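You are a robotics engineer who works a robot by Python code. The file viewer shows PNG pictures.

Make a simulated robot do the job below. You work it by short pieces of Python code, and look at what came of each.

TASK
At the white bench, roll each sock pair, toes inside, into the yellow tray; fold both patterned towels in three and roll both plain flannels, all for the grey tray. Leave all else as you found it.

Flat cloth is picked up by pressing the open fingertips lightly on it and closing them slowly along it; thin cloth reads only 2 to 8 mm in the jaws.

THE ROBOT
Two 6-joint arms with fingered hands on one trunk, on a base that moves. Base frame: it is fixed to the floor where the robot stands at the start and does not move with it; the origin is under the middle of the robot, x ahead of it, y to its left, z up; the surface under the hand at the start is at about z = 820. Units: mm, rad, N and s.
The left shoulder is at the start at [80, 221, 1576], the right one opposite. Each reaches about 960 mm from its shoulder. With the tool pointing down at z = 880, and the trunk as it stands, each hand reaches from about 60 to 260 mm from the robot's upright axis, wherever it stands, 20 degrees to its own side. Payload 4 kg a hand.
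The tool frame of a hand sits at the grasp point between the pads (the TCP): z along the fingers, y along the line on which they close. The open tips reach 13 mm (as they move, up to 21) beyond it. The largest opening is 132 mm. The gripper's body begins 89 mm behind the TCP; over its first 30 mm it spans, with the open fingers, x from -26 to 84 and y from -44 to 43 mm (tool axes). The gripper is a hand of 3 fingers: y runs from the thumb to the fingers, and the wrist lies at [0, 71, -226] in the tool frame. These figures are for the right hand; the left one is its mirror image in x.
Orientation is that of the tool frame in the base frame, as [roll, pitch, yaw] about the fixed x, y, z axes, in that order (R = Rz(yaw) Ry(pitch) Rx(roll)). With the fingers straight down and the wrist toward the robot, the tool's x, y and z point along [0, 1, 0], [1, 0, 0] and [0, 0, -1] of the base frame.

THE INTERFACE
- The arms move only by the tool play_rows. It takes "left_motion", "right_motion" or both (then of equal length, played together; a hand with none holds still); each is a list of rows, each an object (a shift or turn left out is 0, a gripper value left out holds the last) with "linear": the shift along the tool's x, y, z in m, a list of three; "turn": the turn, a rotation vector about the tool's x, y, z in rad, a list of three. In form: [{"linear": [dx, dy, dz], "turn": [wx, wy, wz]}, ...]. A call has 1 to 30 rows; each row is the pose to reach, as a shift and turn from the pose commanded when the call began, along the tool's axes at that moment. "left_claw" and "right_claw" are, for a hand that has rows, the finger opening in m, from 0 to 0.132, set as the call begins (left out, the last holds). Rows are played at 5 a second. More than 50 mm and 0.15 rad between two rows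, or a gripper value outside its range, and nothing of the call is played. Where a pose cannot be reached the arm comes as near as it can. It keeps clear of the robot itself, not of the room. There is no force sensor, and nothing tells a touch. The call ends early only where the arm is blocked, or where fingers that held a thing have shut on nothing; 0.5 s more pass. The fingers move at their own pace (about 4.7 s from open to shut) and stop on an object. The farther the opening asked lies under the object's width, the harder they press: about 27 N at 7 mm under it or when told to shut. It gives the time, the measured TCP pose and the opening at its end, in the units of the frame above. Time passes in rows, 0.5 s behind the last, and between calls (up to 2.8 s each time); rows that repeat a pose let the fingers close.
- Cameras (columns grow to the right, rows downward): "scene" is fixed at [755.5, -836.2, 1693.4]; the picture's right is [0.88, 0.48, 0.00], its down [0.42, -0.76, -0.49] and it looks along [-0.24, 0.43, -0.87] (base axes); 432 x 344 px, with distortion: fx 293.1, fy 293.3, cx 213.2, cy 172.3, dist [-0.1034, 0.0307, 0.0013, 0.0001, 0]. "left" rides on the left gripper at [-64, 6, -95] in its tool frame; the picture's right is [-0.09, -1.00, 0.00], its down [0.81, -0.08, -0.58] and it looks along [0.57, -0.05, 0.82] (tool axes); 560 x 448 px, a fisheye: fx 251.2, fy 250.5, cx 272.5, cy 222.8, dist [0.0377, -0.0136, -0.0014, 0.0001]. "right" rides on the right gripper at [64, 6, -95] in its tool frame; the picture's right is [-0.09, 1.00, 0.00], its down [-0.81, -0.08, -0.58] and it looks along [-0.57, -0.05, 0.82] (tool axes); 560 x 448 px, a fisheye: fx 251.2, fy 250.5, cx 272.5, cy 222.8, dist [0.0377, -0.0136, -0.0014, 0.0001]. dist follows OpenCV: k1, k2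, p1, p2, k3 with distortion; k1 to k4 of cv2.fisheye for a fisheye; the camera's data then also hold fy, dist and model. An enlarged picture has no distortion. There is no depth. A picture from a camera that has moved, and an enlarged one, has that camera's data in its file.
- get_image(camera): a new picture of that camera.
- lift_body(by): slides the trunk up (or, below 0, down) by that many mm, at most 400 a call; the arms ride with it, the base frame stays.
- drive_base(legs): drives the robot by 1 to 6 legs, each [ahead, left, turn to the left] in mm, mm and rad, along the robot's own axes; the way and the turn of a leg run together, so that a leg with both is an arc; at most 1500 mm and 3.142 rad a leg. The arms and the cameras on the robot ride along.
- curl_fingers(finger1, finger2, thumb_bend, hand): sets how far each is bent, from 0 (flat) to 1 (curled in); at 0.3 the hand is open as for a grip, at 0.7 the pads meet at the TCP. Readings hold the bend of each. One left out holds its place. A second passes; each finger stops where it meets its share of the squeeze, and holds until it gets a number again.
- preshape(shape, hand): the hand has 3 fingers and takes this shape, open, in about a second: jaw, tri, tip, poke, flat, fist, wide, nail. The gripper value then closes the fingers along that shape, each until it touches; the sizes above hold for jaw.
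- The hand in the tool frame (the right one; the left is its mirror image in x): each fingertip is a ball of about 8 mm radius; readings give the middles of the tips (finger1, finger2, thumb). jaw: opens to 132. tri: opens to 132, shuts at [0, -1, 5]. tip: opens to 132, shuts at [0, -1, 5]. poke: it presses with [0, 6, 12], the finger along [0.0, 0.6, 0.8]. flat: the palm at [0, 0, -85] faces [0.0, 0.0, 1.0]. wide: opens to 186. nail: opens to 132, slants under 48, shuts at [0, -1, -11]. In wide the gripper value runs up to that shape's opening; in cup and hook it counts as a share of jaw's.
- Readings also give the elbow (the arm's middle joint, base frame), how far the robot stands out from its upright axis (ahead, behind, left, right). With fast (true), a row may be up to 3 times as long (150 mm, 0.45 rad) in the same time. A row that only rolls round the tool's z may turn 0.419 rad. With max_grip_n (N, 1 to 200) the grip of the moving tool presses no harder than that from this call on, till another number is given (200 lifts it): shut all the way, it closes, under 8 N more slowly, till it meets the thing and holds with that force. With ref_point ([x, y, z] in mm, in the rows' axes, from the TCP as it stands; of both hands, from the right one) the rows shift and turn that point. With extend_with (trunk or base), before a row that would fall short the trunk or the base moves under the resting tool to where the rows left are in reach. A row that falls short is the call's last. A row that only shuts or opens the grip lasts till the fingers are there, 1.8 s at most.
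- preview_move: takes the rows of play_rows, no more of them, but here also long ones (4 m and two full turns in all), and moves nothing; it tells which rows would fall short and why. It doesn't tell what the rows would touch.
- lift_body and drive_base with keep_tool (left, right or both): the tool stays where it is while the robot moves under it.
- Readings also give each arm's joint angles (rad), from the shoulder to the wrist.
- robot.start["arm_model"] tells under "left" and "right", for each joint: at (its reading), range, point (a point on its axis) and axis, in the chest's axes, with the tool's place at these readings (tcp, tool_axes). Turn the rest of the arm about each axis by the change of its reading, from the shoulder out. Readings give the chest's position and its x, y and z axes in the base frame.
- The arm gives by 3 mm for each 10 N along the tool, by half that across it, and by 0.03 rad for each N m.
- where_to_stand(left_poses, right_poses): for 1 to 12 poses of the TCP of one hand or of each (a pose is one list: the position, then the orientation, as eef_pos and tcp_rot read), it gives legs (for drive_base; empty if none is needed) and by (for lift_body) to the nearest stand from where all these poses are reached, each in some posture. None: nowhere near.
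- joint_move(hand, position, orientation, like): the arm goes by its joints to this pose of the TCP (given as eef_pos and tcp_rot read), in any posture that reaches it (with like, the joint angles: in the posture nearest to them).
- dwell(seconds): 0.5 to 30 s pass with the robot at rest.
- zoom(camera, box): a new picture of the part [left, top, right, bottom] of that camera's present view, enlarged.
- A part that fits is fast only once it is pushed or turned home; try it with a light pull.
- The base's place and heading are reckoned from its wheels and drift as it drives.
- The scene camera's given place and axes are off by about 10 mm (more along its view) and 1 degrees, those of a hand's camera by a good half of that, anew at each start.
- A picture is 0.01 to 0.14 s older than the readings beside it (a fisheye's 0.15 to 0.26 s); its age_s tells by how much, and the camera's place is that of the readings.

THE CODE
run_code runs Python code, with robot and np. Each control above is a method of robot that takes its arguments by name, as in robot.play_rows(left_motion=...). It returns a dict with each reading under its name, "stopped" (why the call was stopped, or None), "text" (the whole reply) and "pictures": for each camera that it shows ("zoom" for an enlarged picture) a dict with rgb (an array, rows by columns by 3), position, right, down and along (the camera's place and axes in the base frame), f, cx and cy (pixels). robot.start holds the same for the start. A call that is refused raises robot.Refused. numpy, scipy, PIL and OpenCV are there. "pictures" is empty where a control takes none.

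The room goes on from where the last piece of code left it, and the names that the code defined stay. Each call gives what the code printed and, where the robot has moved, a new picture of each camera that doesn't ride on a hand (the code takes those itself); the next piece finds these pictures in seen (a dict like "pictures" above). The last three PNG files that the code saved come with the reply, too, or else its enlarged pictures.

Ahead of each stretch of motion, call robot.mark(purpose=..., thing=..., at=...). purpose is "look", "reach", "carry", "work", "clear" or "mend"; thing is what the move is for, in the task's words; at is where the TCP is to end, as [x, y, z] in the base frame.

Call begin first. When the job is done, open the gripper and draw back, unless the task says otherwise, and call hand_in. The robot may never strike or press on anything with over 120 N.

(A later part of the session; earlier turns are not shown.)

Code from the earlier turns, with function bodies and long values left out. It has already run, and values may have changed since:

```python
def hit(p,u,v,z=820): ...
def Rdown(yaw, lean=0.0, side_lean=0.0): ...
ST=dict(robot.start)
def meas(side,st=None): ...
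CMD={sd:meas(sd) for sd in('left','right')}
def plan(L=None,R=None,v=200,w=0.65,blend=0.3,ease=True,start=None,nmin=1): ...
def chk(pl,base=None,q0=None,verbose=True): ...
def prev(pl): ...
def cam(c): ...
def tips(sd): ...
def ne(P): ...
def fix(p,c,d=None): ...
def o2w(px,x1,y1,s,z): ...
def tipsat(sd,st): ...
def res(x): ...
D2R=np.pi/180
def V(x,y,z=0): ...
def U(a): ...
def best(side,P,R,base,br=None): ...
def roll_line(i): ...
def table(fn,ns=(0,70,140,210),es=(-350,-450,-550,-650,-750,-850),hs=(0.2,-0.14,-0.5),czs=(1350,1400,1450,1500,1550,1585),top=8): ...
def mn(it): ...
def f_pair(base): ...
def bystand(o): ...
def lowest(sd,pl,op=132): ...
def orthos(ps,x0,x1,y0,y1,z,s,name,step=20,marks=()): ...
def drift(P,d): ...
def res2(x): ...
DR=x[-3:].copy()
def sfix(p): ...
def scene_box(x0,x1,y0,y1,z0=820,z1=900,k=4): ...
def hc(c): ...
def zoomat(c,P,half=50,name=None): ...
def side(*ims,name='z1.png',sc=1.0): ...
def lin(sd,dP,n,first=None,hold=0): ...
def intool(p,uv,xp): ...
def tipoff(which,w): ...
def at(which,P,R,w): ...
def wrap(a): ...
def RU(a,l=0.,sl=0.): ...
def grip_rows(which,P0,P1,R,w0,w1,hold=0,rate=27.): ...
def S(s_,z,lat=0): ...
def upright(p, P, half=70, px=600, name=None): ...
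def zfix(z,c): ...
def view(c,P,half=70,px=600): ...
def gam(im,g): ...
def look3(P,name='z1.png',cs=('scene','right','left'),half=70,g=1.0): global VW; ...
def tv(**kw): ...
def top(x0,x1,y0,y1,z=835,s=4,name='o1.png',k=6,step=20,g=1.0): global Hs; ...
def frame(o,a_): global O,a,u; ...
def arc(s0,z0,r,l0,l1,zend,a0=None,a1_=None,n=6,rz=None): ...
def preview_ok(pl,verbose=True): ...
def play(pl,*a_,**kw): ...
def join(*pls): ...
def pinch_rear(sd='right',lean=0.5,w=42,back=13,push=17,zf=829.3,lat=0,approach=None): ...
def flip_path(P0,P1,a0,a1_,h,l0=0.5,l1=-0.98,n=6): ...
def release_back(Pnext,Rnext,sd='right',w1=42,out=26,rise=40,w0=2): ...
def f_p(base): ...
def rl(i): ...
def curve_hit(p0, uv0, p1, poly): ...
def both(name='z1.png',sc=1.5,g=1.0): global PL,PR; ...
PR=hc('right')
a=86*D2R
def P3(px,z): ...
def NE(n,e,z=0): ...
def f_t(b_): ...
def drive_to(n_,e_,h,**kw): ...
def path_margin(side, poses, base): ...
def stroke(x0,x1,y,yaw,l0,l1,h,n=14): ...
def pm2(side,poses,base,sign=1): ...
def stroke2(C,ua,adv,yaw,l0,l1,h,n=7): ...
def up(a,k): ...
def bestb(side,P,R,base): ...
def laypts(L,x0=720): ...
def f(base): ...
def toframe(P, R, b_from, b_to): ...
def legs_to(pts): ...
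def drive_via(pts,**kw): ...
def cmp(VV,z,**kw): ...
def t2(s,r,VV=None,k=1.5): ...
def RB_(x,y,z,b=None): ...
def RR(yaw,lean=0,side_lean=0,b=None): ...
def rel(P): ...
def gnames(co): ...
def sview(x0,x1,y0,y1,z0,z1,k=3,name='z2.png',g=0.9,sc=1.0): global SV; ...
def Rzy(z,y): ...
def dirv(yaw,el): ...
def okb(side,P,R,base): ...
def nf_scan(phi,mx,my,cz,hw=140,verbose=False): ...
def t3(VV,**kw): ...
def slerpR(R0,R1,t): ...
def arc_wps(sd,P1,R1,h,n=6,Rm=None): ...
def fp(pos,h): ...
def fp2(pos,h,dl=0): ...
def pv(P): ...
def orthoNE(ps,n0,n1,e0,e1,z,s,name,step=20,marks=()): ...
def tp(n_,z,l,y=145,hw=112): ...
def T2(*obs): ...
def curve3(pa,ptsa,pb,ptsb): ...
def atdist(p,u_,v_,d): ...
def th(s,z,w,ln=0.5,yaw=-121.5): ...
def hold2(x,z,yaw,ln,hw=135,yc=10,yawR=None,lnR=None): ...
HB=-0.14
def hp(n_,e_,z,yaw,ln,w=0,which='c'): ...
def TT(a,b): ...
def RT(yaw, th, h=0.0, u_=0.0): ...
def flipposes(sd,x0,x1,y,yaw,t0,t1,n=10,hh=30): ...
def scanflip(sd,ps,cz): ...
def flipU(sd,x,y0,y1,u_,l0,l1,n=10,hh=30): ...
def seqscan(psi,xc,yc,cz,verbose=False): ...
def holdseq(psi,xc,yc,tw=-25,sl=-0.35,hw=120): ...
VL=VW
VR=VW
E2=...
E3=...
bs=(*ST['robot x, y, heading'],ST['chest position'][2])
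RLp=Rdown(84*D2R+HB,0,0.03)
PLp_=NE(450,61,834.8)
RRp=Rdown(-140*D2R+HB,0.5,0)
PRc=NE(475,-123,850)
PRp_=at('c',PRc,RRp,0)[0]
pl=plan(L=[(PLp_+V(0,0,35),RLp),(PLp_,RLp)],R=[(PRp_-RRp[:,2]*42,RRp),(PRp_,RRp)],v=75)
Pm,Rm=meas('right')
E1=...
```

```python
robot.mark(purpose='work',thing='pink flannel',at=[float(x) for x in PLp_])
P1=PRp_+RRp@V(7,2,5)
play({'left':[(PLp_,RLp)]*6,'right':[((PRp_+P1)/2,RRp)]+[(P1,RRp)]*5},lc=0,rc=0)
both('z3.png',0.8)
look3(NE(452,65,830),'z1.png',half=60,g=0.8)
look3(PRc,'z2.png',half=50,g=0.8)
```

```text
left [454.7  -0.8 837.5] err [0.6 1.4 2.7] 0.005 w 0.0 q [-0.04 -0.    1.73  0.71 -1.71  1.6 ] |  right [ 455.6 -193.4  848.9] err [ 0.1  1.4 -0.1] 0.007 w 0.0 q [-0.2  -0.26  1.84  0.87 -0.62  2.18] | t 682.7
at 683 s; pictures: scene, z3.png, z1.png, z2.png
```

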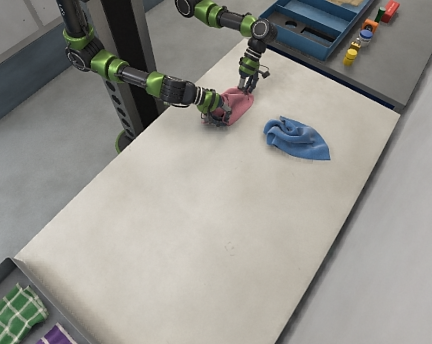

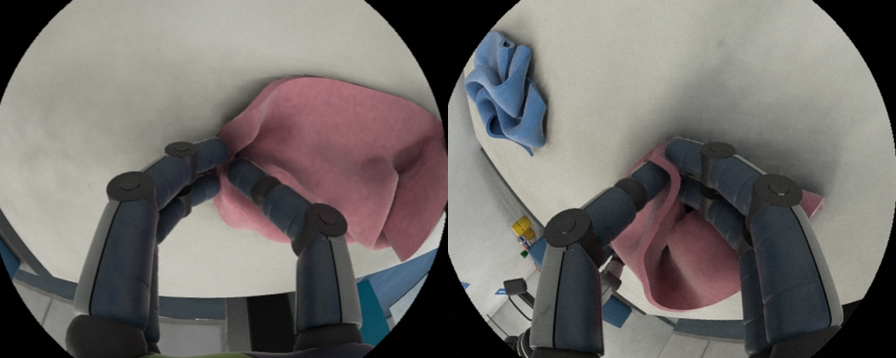

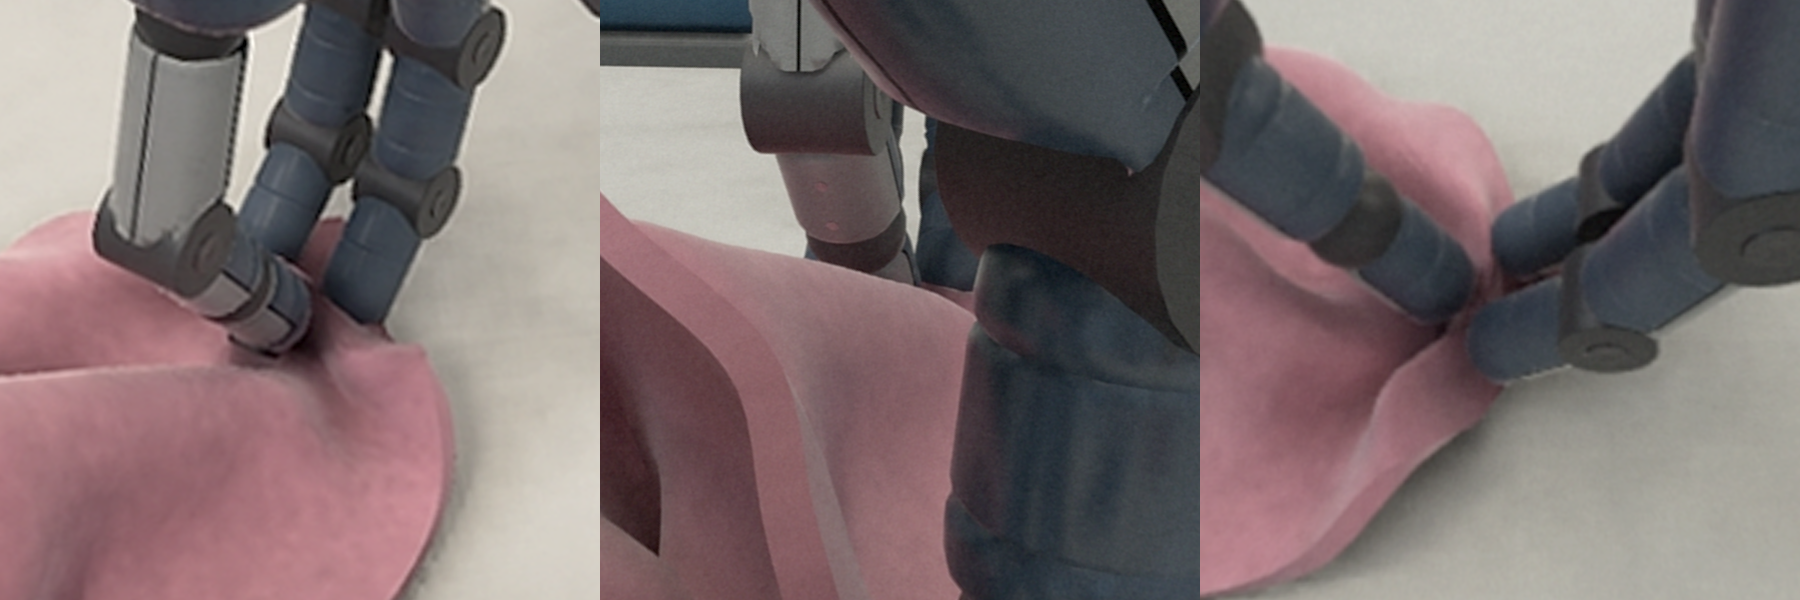

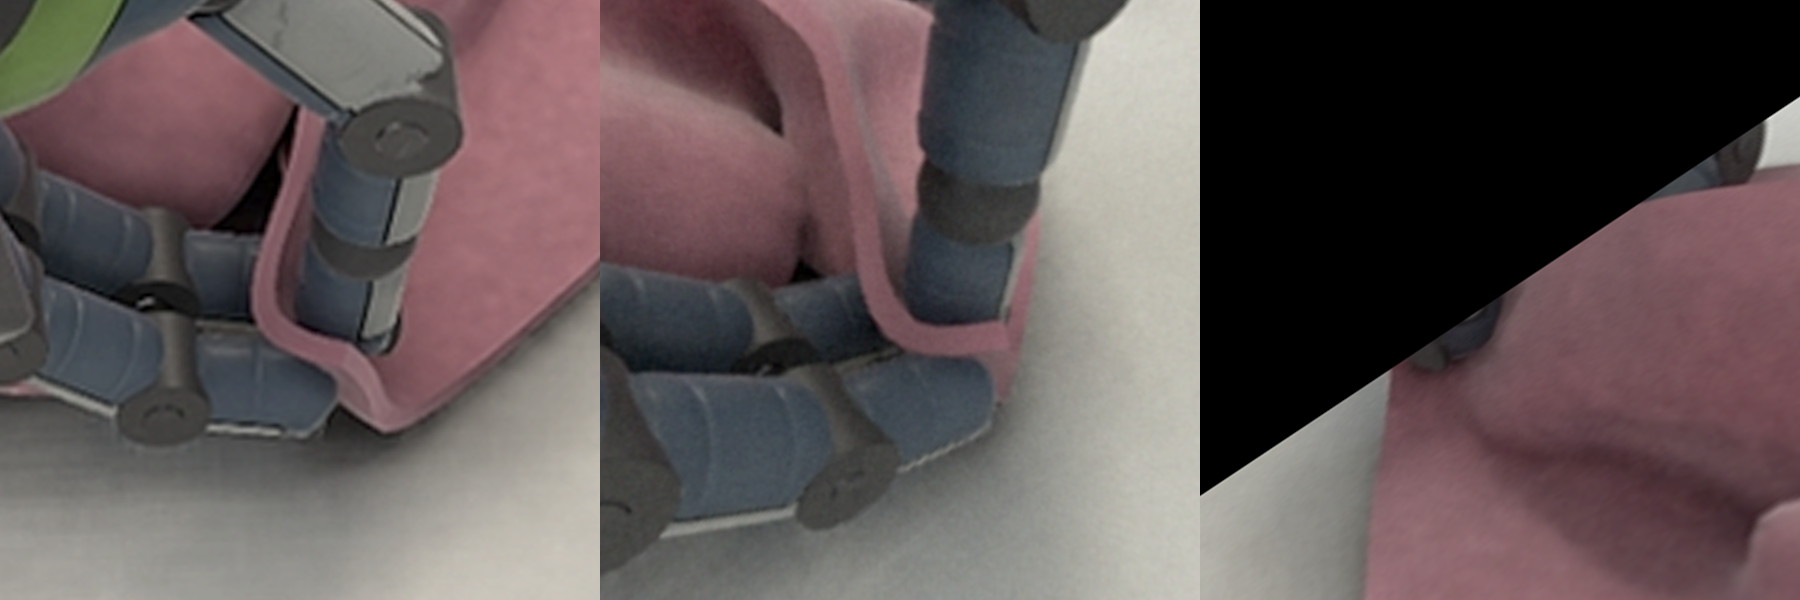

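```python
def holdB(x,z,yL=85,yR=-100,sl=0.6,ln=0.0,hw=113,yc=0):
    return at('c',RB_(x,yc+hw,z),RR(yL,ln,sl),0), at('c',RB_(x,yc-hw,z),RR(yR,ln,-sl),0)
for x_ in (500,540,580):
    print(x_,[(sl,'%.2f %.2f'%(bestb('left',*holdB(x_,1120,sl=sl)[0],bs),bestb('right',*holdB(x_,1120,sl=sl)[1],bs))) for sl in (0.4,0.6,0.8)])
W=[holdB(478,900,85,-125,0.15,0.1,hw=100,yc=40),holdB(495,960,85,-112,0.35,0.05,hw=108,yc=30)]
pl=plan(L=[w[0] for w in W],R=[w[1] for w in W],v=120); chk(pl); play(pl)
both('z3.png',0.8)
sview(320,540,-280,50,820,980,k=4,name='z1.png',g=0.8,sc=1.5)
```

```text
500 [(0.4, '-0.01 0.09'), (0.6, '0.13 0.10'), (0.8, '0.07 0.04')]
540 [(0.4, '0.02 0.12'), (0.6, '0.19 0.21'), (0.8, '0.18 0.15')]
580 [(0.4, '0.06 0.16'), (0.6, '0.21 0.33'), (0.8, '0.30 0.26')]
left rows 9 min margin 0.25 at 4 [ 0.03 -0.01  1.91  0.82 -1.76  1.62] end [ 0.01 -0.04  2.09  0.79 -1.72  1.62] max dq 0.07 elbow zmin 1046
right rows 9 min margin 0.42 at 8 [-0.29 -0.08  2.15  0.38 -1.34  2.18] end [-0.29 -0.08  2.15  0.38 -1.34  2.18] max dq 0.15 elbow zmin 1045
  left [486.2  -0.8 964.6] err [-0.4  2.3 -0.1] 0.002 w 0.0 q [ 0.02 -0.04  2.11  0.79 -1.73  1.61] |  right [ 457.3 -214.7  965.1] err [0.2 2.3 0.4] 0.004 w 0.0 q [-0.3  -0.09  2.15  0.37 -1.33  2.2 ] | t 685.7
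(452, 449, 3)
at 686 s; pictures: scene, z3.png, z1.png
```

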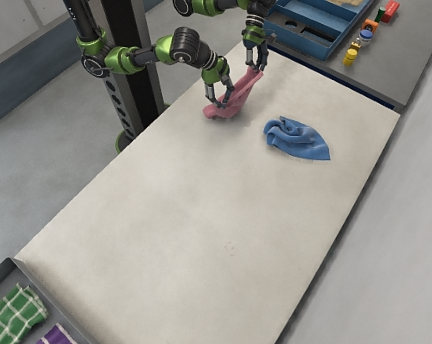

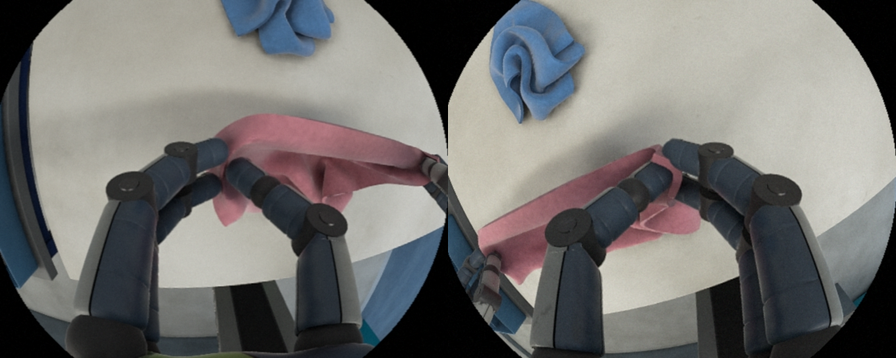

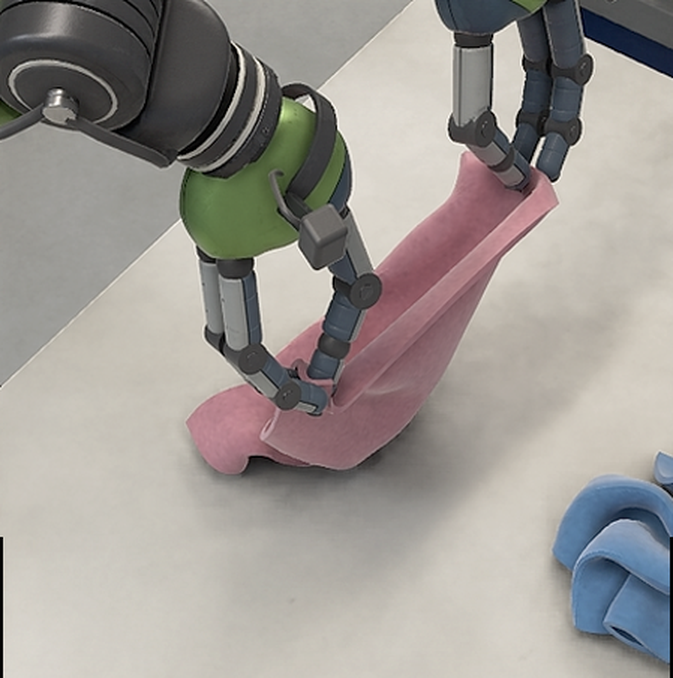

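```python
robot.mark(purpose='carry',thing='pink flannel',at=[float(x) for x in NE(600,-480,850)])
W=[holdB(550,1125,85,-100,0.62,0.0,hw=109,yc=0)]
pl=plan(L=[w[0] for w in W],R=[w[1] for w in W],v=150); chk(pl); play(pl)
both('z3.png',0.8)
sview(420,620,-300,20,830,1130,k=4,name='z1.png',g=0.8,sc=1.4)
```

```text
left rows 9 min margin 0.20 at 8 [-0.09  0.19  2.31  0.72 -1.8   1.78] end [-0.09  0.19  2.31  0.72 -1.8   1.78] max dq 0.04 elbow zmin 1046
right rows 9 min margin 0.22 at 8 [-0.19  0.17  2.34  0.46 -1.7   1.96] end [-0.19  0.17  2.34  0.46 -1.7   1.96] max dq 0.06 elbow zmin 1045
  left [ 536.1  -37.2 1129.5] err [0.2 2.1 0.4] 0.003 w 0.0 q [-0.09  0.19  2.32  0.73 -1.82  1.78] |  right [ 506.6 -252.8 1129.4] err [0.4 2.2 0.3] 0.004 w 0.0 q [-0.2   0.17  2.35  0.46 -1.7   1.97] | t 688.3
(611, 465, 3)
at 690 s; pictures: scene, z3.png, z1.png
```

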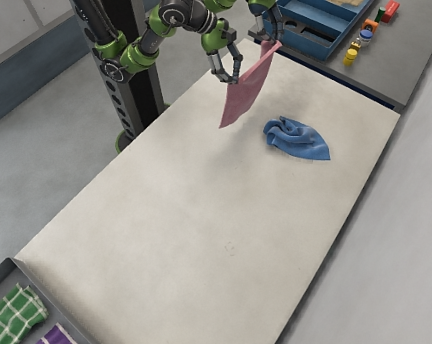

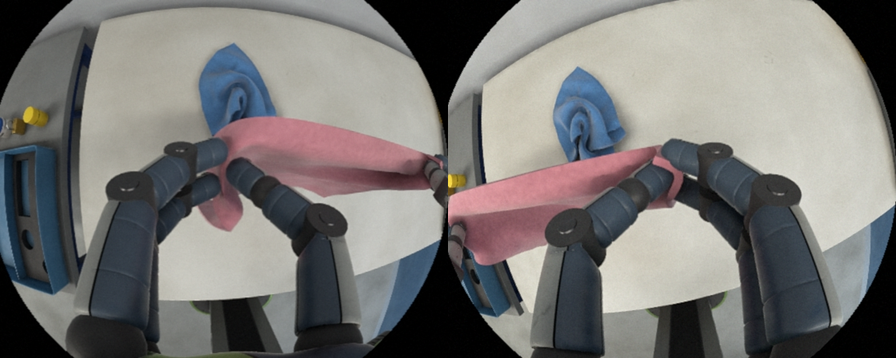

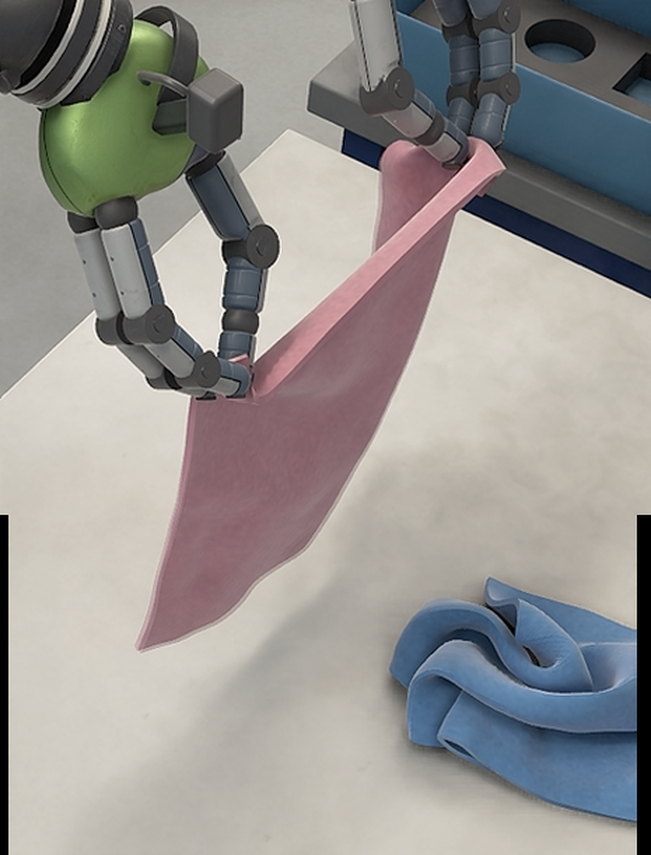

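```python
drive_via([(-175,-510,-0.14)])
print(ne(CMD['left'][0]),ne(CMD['right'][0]))
```

```text
drive None [-239.6, -491.5, -0.132] [-169. -520.] 694.4
[ 374. -408.] [ 375. -625.]
at 695 s; pictures: scene
```

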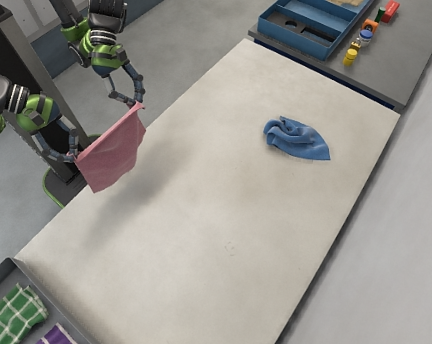

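```python
both('z3.png',0.8)
sview(230,400,-750,-380,840,1130,k=4,name='z1.png',g=0.8,sc=1.4)
```

```text
(733, 674, 3)
at 696 s; pictures: z3.png, z1.png
```

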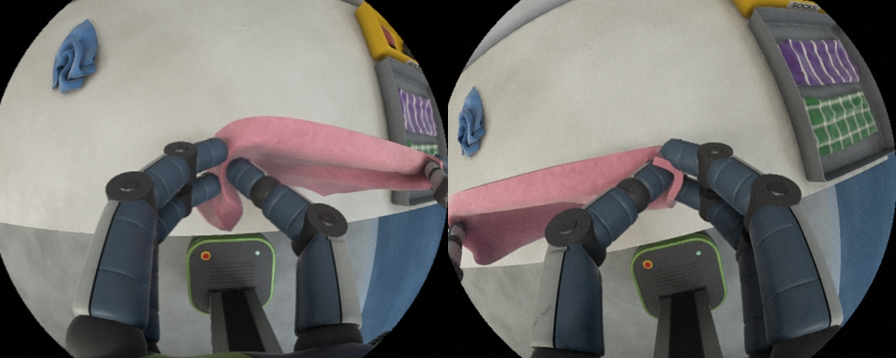

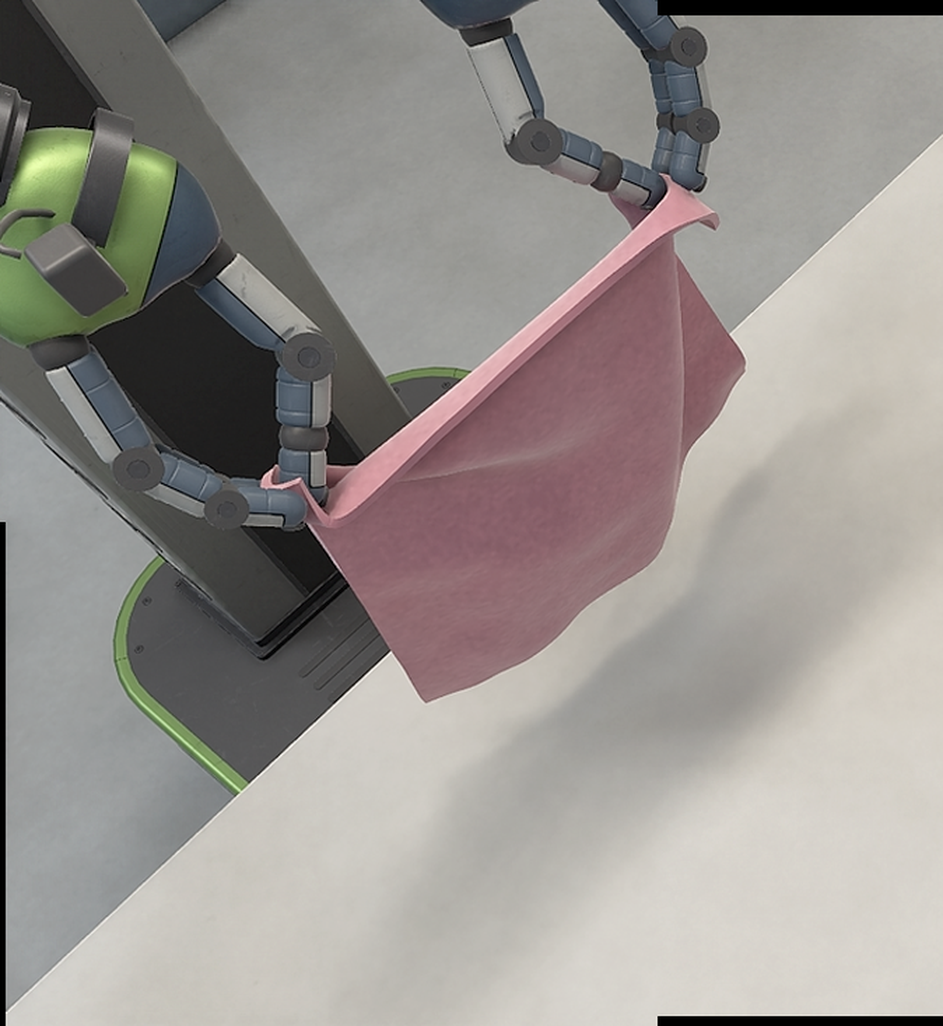

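```python
robot.mark(purpose='work',thing='pink flannel',at=[float(x) for x in NE(620,-408,845)])
W=[holdB(556,1080,85,-100,0.6,hw=109),holdB(650,975,85,-100,0.55,hw=109),holdB(755,868,85,-100,0.55,hw=109),holdB(790,843,85,-100,0.58,hw=109)]
pl=plan(L=[w[0] for w in W],R=[w[1] for w in W],v=140); chk(pl); play(pl)
sview(230,620,-780,-400,820,880,k=3,name='z1.png',g=0.8,sc=1.3)
both('z3.png',0.8)
```

```text
left rows 17 min margin 0.21 at 0 [-0.09  0.19  2.3   0.72 -1.8   1.76] end [-0.05  0.72  0.57  0.91 -0.98  0.91] max dq 0.19 elbow zmin 1057
right rows 17 min margin 0.23 at 0 [-0.19  0.16  2.34  0.46 -1.68  1.96] end [-0.11  0.64  0.73  0.78 -0.79  1.24] max dq 0.17 elbow zmin 1054
  left [ 555.4 -486.6  846.4] err [ 0.2  0.2 -0.8] 0.006 w 0.0 q [-0.05  0.69  0.63  0.9  -1.    0.93] |  right [ 527.  -701.8  847.5] err [0.4 0.9 0.3] 0.002 w 0.0 q [-0.12  0.61  0.78  0.76 -0.8   1.27] | t 701.1
(506, 547, 3)
at 701 s; pictures: scene, z1.png, z3.png
```

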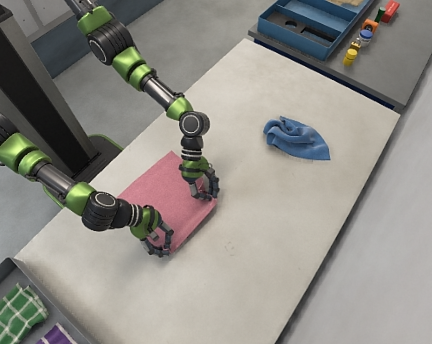

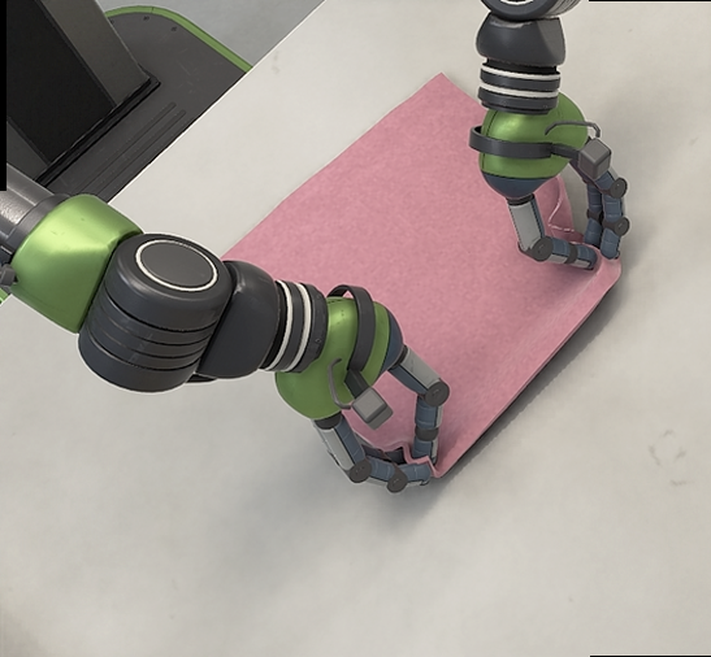

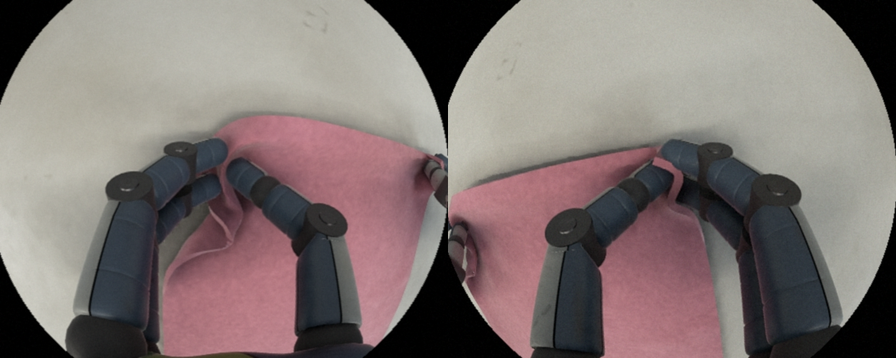

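```python
robot.mark(purpose='clear',thing='pink flannel',at=[float(x) for x in RB_(560,200,950)])
prof=[(790,109,843),(791,110,845),(792,111,849),(793,112,856),(793,114,868)]
pl0={'left':[holdB(x_,z,85,-100,0.58,hw=h_)[0] for x_,h_,z in prof],'right':[holdB(x_,z,85,-100,0.58,hw=h_)[1] for x_,h_,z in prof]}
st={sd:pl0[sd][-1] for sd in pl0}
pl1=plan(L=[(RB_(770,130,915),RR(88,0,0.5)),(RB_(480,190,960),RR(110,0,0.1))],R=[(RB_(770,-130,915),RR(-100,0,-0.5)),(RB_(490,-230,940),RR(-92,0.2,-0.05))],v=220,start=st)
pl=join(pl0,pl1); chk(pl); play(pl,lc=36,rc=36)
sview(230,620,-780,-400,820,880,k=4,name='z1.png',g=0.8,sc=1.2)
orthoNE([SV],330,700,-720,-330,823,2.2,'z2.png')
```

```text
left rows 16 min margin 0.27 at 15 [ 0.07  0.01  2.08  0.65 -1.74  2.04] end [ 0.07  0.01  2.08  0.65 -1.74  2.04] max dq 0.22 elbow zmin 1047
right rows 16 min margin 0.03 at 15 [ 0.31  0.12  1.83  0.98 -1.97  1.69] end [ 0.31  0.12  1.83  0.98 -1.97  1.69] max dq 0.17 elbow zmin 1055
  left [ 261.3 -365.8  959.9] err [ 0.1  0.5 -0.1] 0.001 w 37.0 q [ 0.08  0.01  2.09  0.65 -1.74  2.03] |  right [ 216.2 -783.7  940.1] err [0.3 0.3 0.1] 0.004 w 37.2 q [ 0.3   0.12  1.84  0.98 -1.97  1.69] | t 706.1
(677, 729, 3)
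at 706 s; pictures: scene, z1.png, z2.png
```

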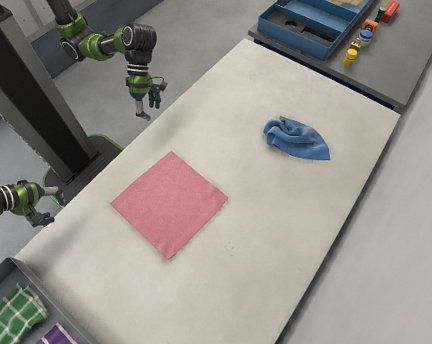

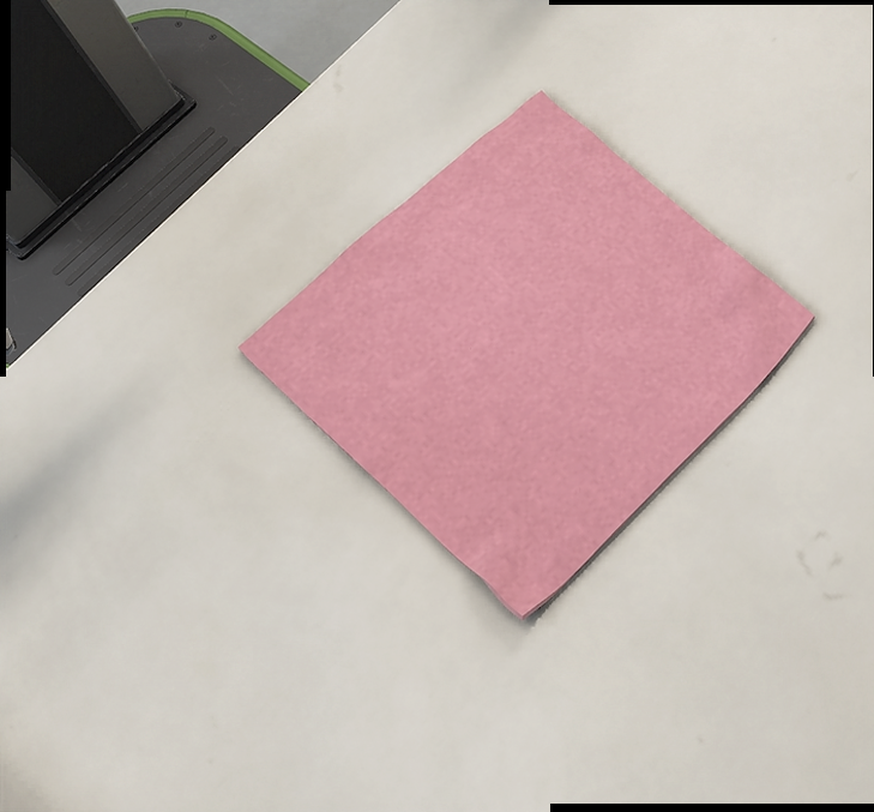

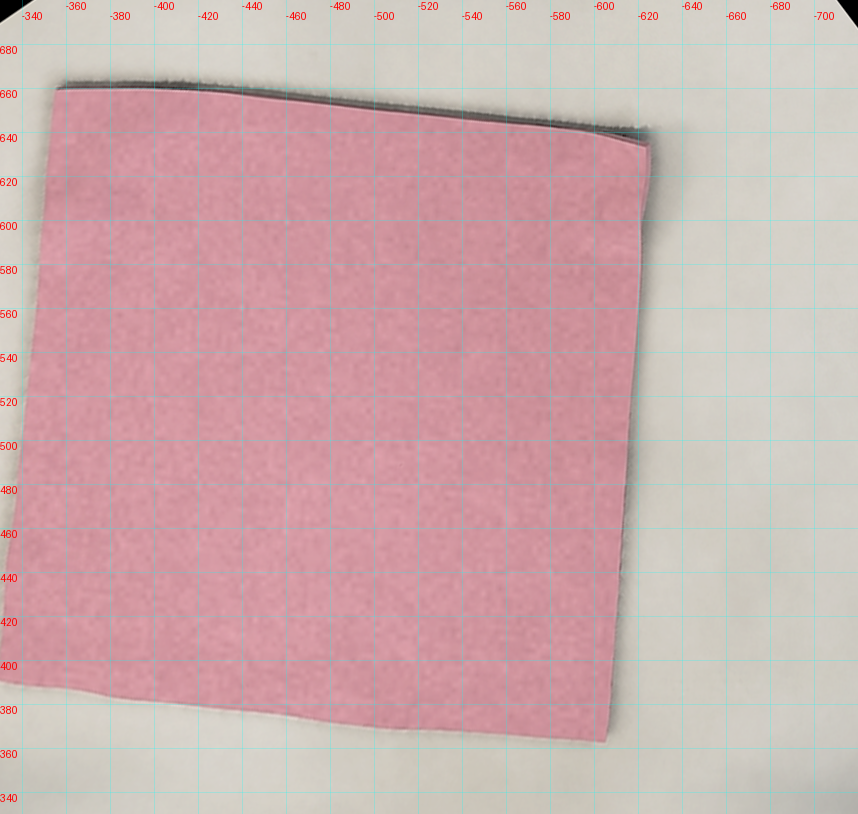

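```python
def rollscan(u_,x0,y0,cz,l0=0.5,l1=-1.0):
    uu=U(u_*D2R); ms=[]
    for s0 in (20,65,110,160,205):
        ps=[]
        for t in np.linspace(0,1,9):
            k=(1-np.cos(np.pi*t))/2; P=V(x0,y0)+uu*(s0+70*k)+V(0,0,836+14*k+30*np.sin(np.pi*t))
            ps.append(at('c',P,Rdown((u_-180)*D2R,l0+(l1-l0)*t),0))
        ms.append(scanflip('right',ps,cz)[0])
    return min(ms),np.round(ms,2)
out=[]
for u_ in (55,65,75,85,95):
  for cz in (1422,1380):
    for x0 in (340,380,420,460,500):
      for y0 in (-340,-290,-240,-190):
        m,ms=rollscan(u_,x0,y0,cz); out.append((m,u_,cz,x0,y0,ms))
out.sort(key=lambda t:-t[0])
for o in out[:22]: print(o[1:])
print([o[1:] for o in out if o[1]==85][:4])
```

```text
(75, 1422, 420, -240, array([0.21, 0.23, 0.26, 0.31, 0.22]))
(55, 1422, 380, -340, array([0.19, 0.21, 0.25, 0.3 , 0.31]))
(85, 1422, 420, -190, array([0.19, 0.23, 0.25, 0.3 , 0.34]))
(65, 1422, 380, -290, array([0.18, 0.19, 0.23, 0.27, 0.33]))
(75, 1422, 460, -290, array([0.16, 0.26, 0.29, 0.33, 0.2 ]))
(75, 1422, 380, -240, array([0.15, 0.18, 0.21, 0.26, 0.32]))
(65, 1422, 420, -340, array([0.15, 0.24, 0.26, 0.31, 0.36]))
(85, 1422, 380, -190, array([0.15, 0.18, 0.21, 0.26, 0.31]))
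(55, 1422, 340, -290, array([0.14, 0.16, 0.2 , 0.26, 0.3 ]))
(75, 1422, 340, -190, array([0.14, 0.16, 0.2 , 0.26, 0.29]))
(65, 1422, 340, -240, array([0.14, 0.16, 0.19, 0.25, 0.29]))
(65, 1380, 460, -340, array([0.14, 0.16, 0.2 , 0.25, 0.24]))
(55, 1422, 340, -340, array([0.13, 0.17, 0.19, 0.24, 0.29]))
(85, 1380, 460, -190, array([0.12, 0.15, 0.18, 0.24, 0.29]))
(95, 1422, 500, -190, array([0.12, 0.21, 0.29, 0.33, 0.29]))
(85, 1422, 460, -240, array([0.12, 0.22, 0.27, 0.31, 0.35]))
(85, 1380, 500, -240, array([0.12, 0.16, 0.19, 0.24, 0.29]))
(75, 1380, 460, -290, array([0.12, 0.14, 0.17, 0.21, 0.26]))
(75, 1422, 420, -290, array([0.1 , 0.21, 0.24, 0.28, 0.33]))
(65, 1380, 420, -340, array([0.1 , 0.12, 0.14, 0.18, 0.24]))
(85, 1422, 340, -190, array([0.1 , 0.15, 0.17, 0.21, 0.27]))
(65, 1380, 420, -290, array([0.1 , 0.12, 0.16, 0.21, 0.28]))
[(85, 1422, 420, -190, array([0.19, 0.23, 0.25, 0.3 , 0.34])), (85, 1422, 380, -190, array([0.15, 0.18, 0.21, 0.26, 0.31])), (85, 1380, 460, -190, array([0.12, 0.15, 0.18, 0.24, 0.29])), (85, 1422, 460, -240, array([0.12, 0.22, 0.27, 0.31, 0.35]))]
at 706 s; pictures: none, as the robot has not moved
```

```python
robot.mark(purpose='reach',thing='pink flannel',at=[float(x) for x in NE(500,-600,835)])
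drive_via([(40,-445,-0.055)])
print(ne(CMD['left'][0]),ne(CMD['right'][0]))
look3(NE(636,-632,826),'z1.png',half=50,g=0.8); V1=VW
look3(NE(363,-612,824),'z2.png',half=50,g=0.8); V2=VW
both('z3.png',0.8)
```

```text
drive None [-14.9, -446.8, -0.062] [  47. -445.] 708.8
[ 514. -215.] [ 558. -634.]
at 709 s; pictures: scene, z1.png, z2.png, z3.png
```

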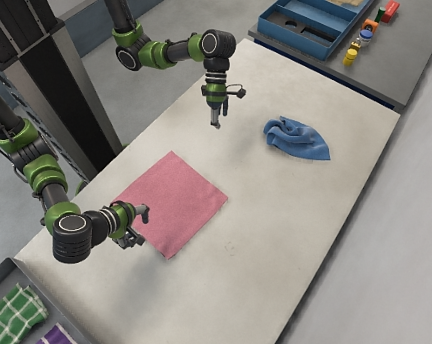

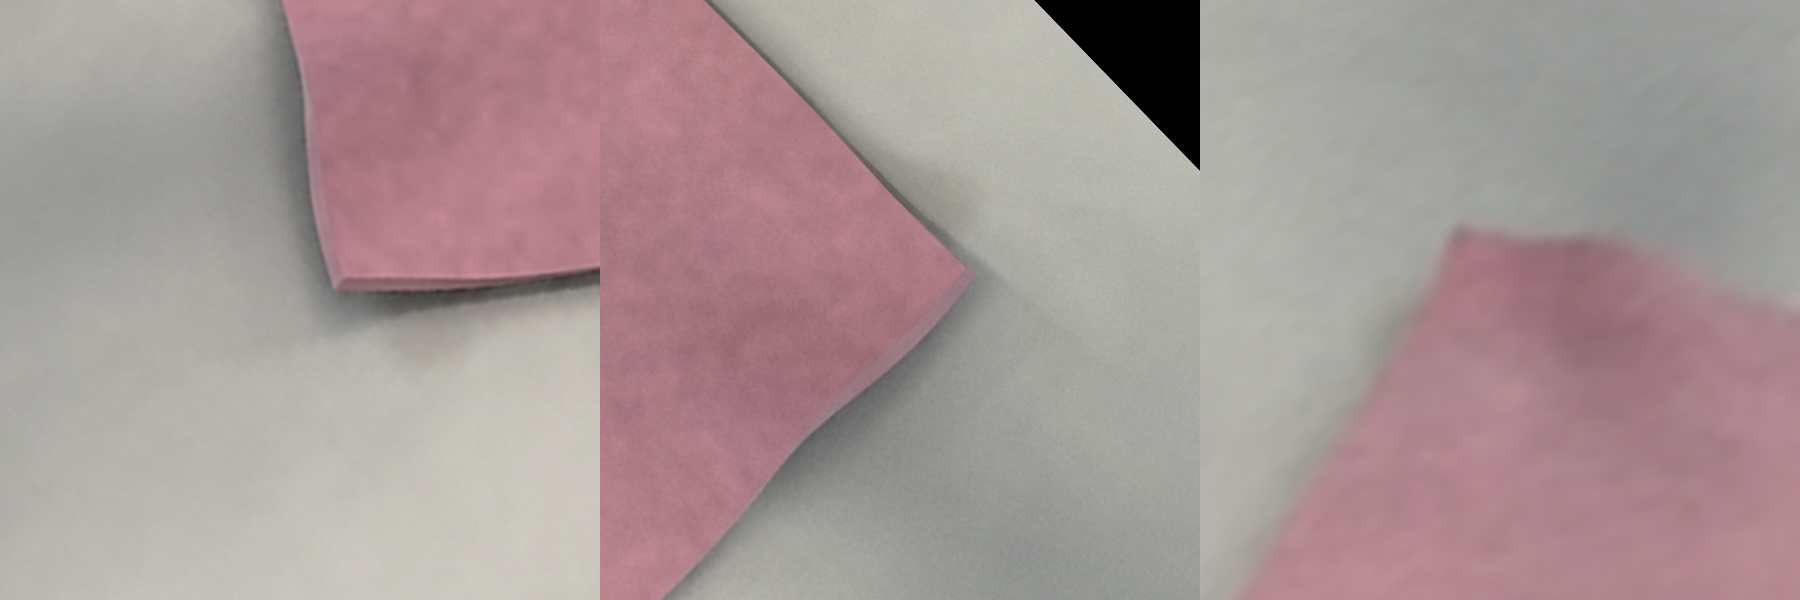

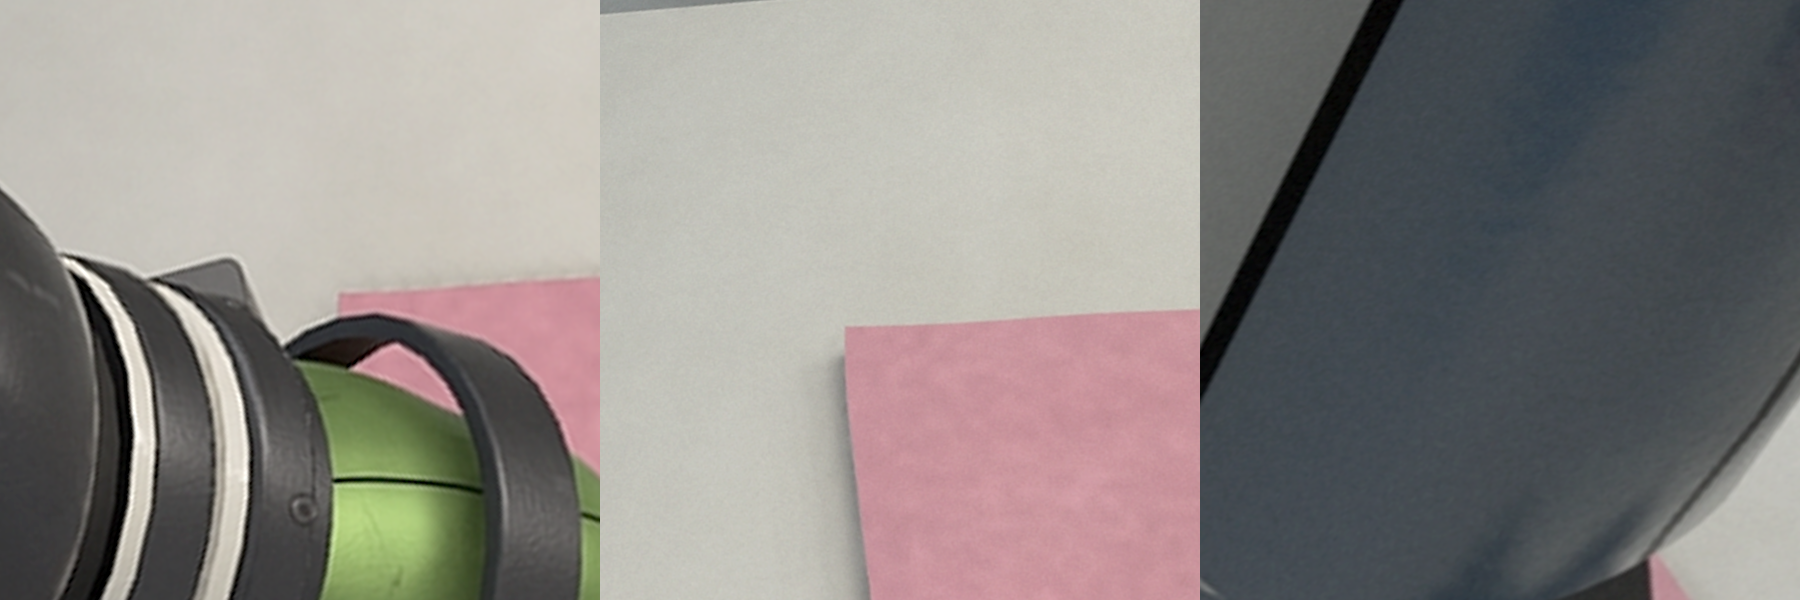

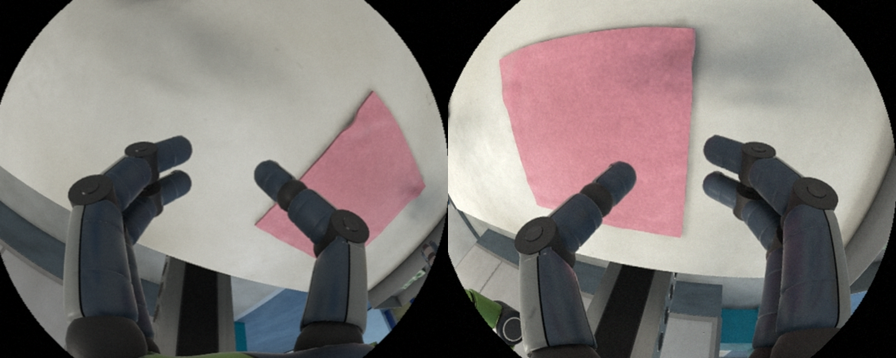

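```python
for z in (824,828): print(z,ne(hit(V2['scene'],339,294,z)),ne(hit(V2['right'],245,326,z)))
X=cmp(V1,830,scene=(343,277),right=(968,267),left=(1460,228)); print(ne(X))
d=hit(V2['right'],245,326,824.5)-hit(V2['scene'],339,294,824.5); print(d)
orthoNE([PR],330,700,-660,-310,824,2.2,'z2.png')
```

```text
824 [ 363. -605.] [ 368. -622.]
828 [ 365. -606.] [ 373. -623.]
   scene [ 542.  -706.7  830. ]
   right [ 552.  -721.2  830. ]
   left [ 549.3 -733.2  830. ]
   hands [ 549.8 -721.5  835.9] [1.1 1.1]
   all [ 547.9 -714.5  840.9] [7.1 7.5 1.7]
[ 642. -631.]
[  3.43411388 -17.23347163   0.        ]
at 709 s; pictures: z2.png
```

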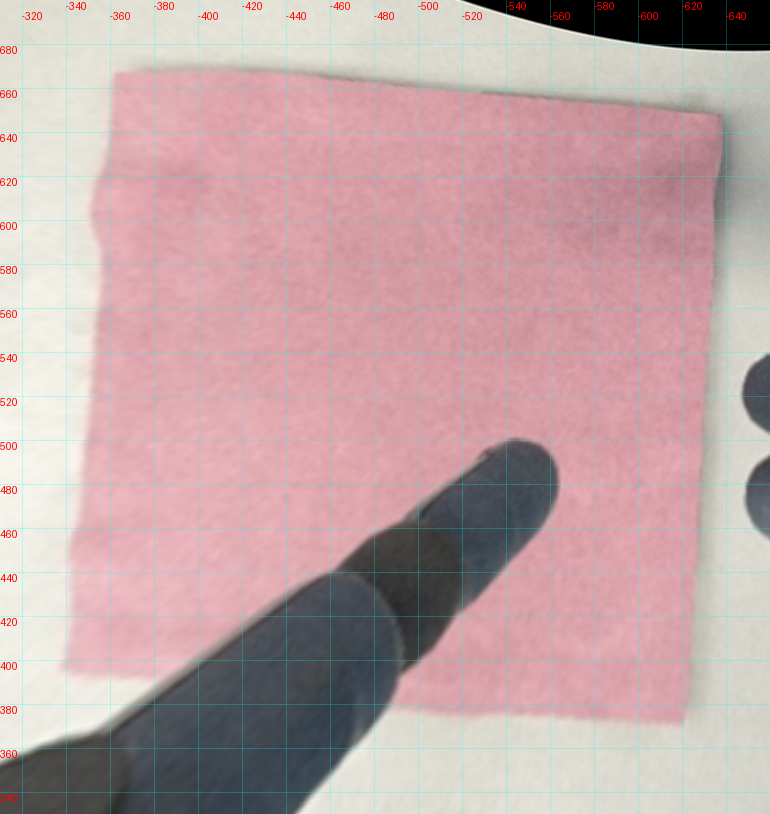

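```python
DR[:2]+=np.array([4.5,-15.5])
frame(NE(509.5,-630),85.8*D2R+HB)
R0=RU(a,0.0); T0=S(47,830.0,0)
pl=plan(R=[at('t',T0+V(0,0,30),R0,26),at('t',T0,R0,26)],L=[(RB_(400,60,950),RR(100,0,0.5)),(RB_(370,20,935),RR(95,0,0.65))],v=120); chk(pl); play(pl,rc=26,lc=0)
robot.mark(purpose='work',thing='pink flannel',at=[float(x) for x in S(76,850,0)])
play({'right':grip_rows('t',T0,T0,R0,26,0,hold=1)},rc=0)
sview(260,600,-760,-420,820,880,k=4,name='z1.png',g=0.8,sc=1.2)
both('z3.png',0.8)
```

```text
left rows 12 min margin 0.25 at 7 [-0.46 -0.37  2.32  0.33 -1.19  2.03] end [-0.77 -0.47  2.28  0.09 -0.9   2.16] max dq 0.11 elbow zmin 1045
right rows 12 min margin 0.05 at 0 [ 0.29  0.12  1.83  0.97 -1.96  1.69] end [ 0.13 -0.05  1.77  0.7  -1.67  1.69] max dq 0.04 elbow zmin 1046
  left [ 355.9 -449.4  935.4] err [0.3 0.4 0.4] 0.004 w 0.0 q [-0.77 -0.47  2.28  0.09 -0.89  2.16] |  right [ 422.6 -669.6  836.9] err [0.3 0.3 2.4] 0.007 w 25.9 q [ 0.13 -0.06  1.79  0.7  -1.68  1.69] | t 711.7
  left [ 355.7 -449.6  935. ] err [0.1 0.2 0. ] 0.002 w 0.0 q [-0.77 -0.47  2.28  0.09 -0.89  2.16] |  right [ 425.9 -657.   837. ] err [0.9 0.2 2.5] 0.007 w 0.0 q [ 0.09 -0.05  1.78  0.7  -1.66  1.71] | t 713.6
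(588, 632, 3)
at 714 s; pictures: scene, z1.png, z3.png
```

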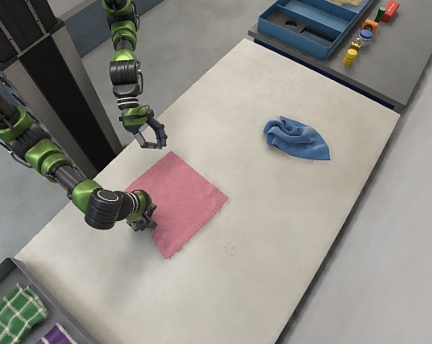

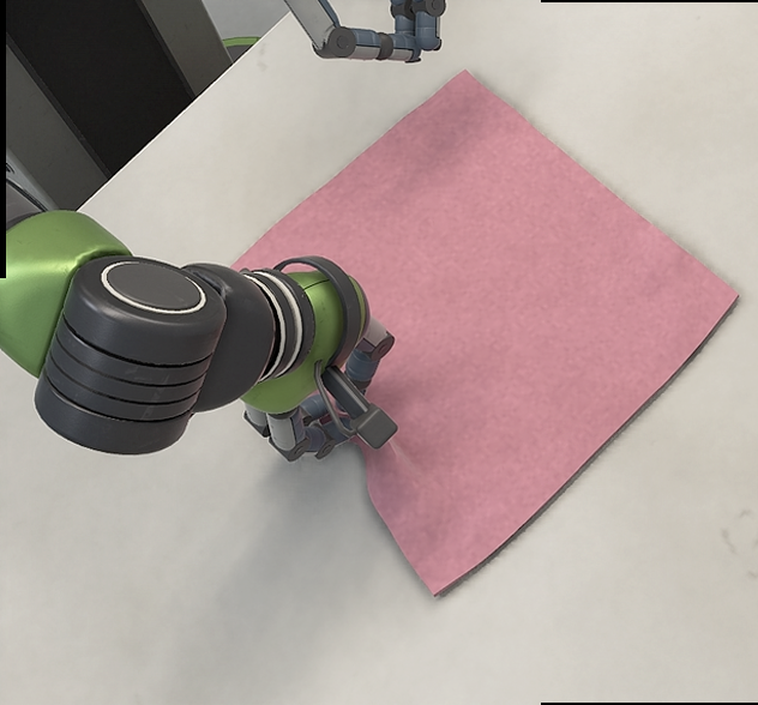

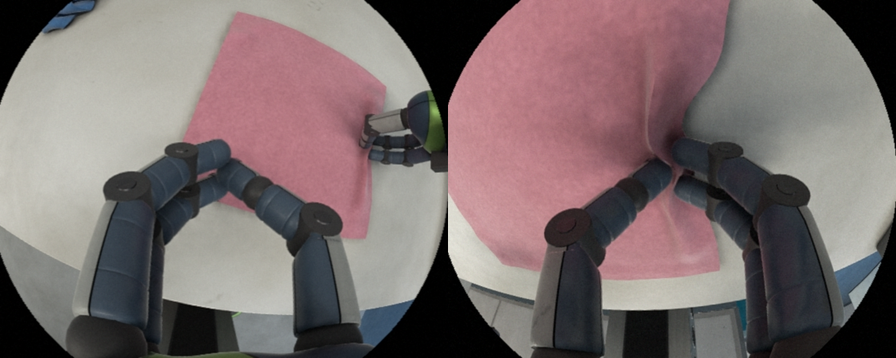

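```python
Wp=[at('c',S(42,856),RU(a,-0.1),0),at('c',S(60,870),RU(a,-0.45),0),at('c',S(78,860),RU(a,-0.8),0),at('c',S(85,845),RU(a,-0.92),0)]
pl=plan(R=Wp,v=90); chk(pl); play(pl)
sview(260,600,-760,-420,820,880,k=4,name='z1.png',g=0.8,sc=1.2)
both('z3.png',0.8)
```

```text
right rows 11 min margin 0.23 at 7 [-0.41  0.13  1.63 -0.02 -1.77  2.12] end [-0.5   0.21  1.41 -0.18 -1.75  2.2 ] max dq 0.13 elbow zmin 1046
  left [ 356.  -449.3  935.1] err [0.4 0.5 0.1] 0.002 w 0.0 q [-0.77 -0.48  2.28  0.09 -0.89  2.16] |  right [ 435.8 -606.8  848.3] err [0.1 1.  0.3] 0.005 w 0.0 q [-0.51  0.2   1.42 -0.17 -1.76  2.21] | t 716.4
(588, 632, 3)
at 717 s; pictures: scene, z1.png, z3.png
```

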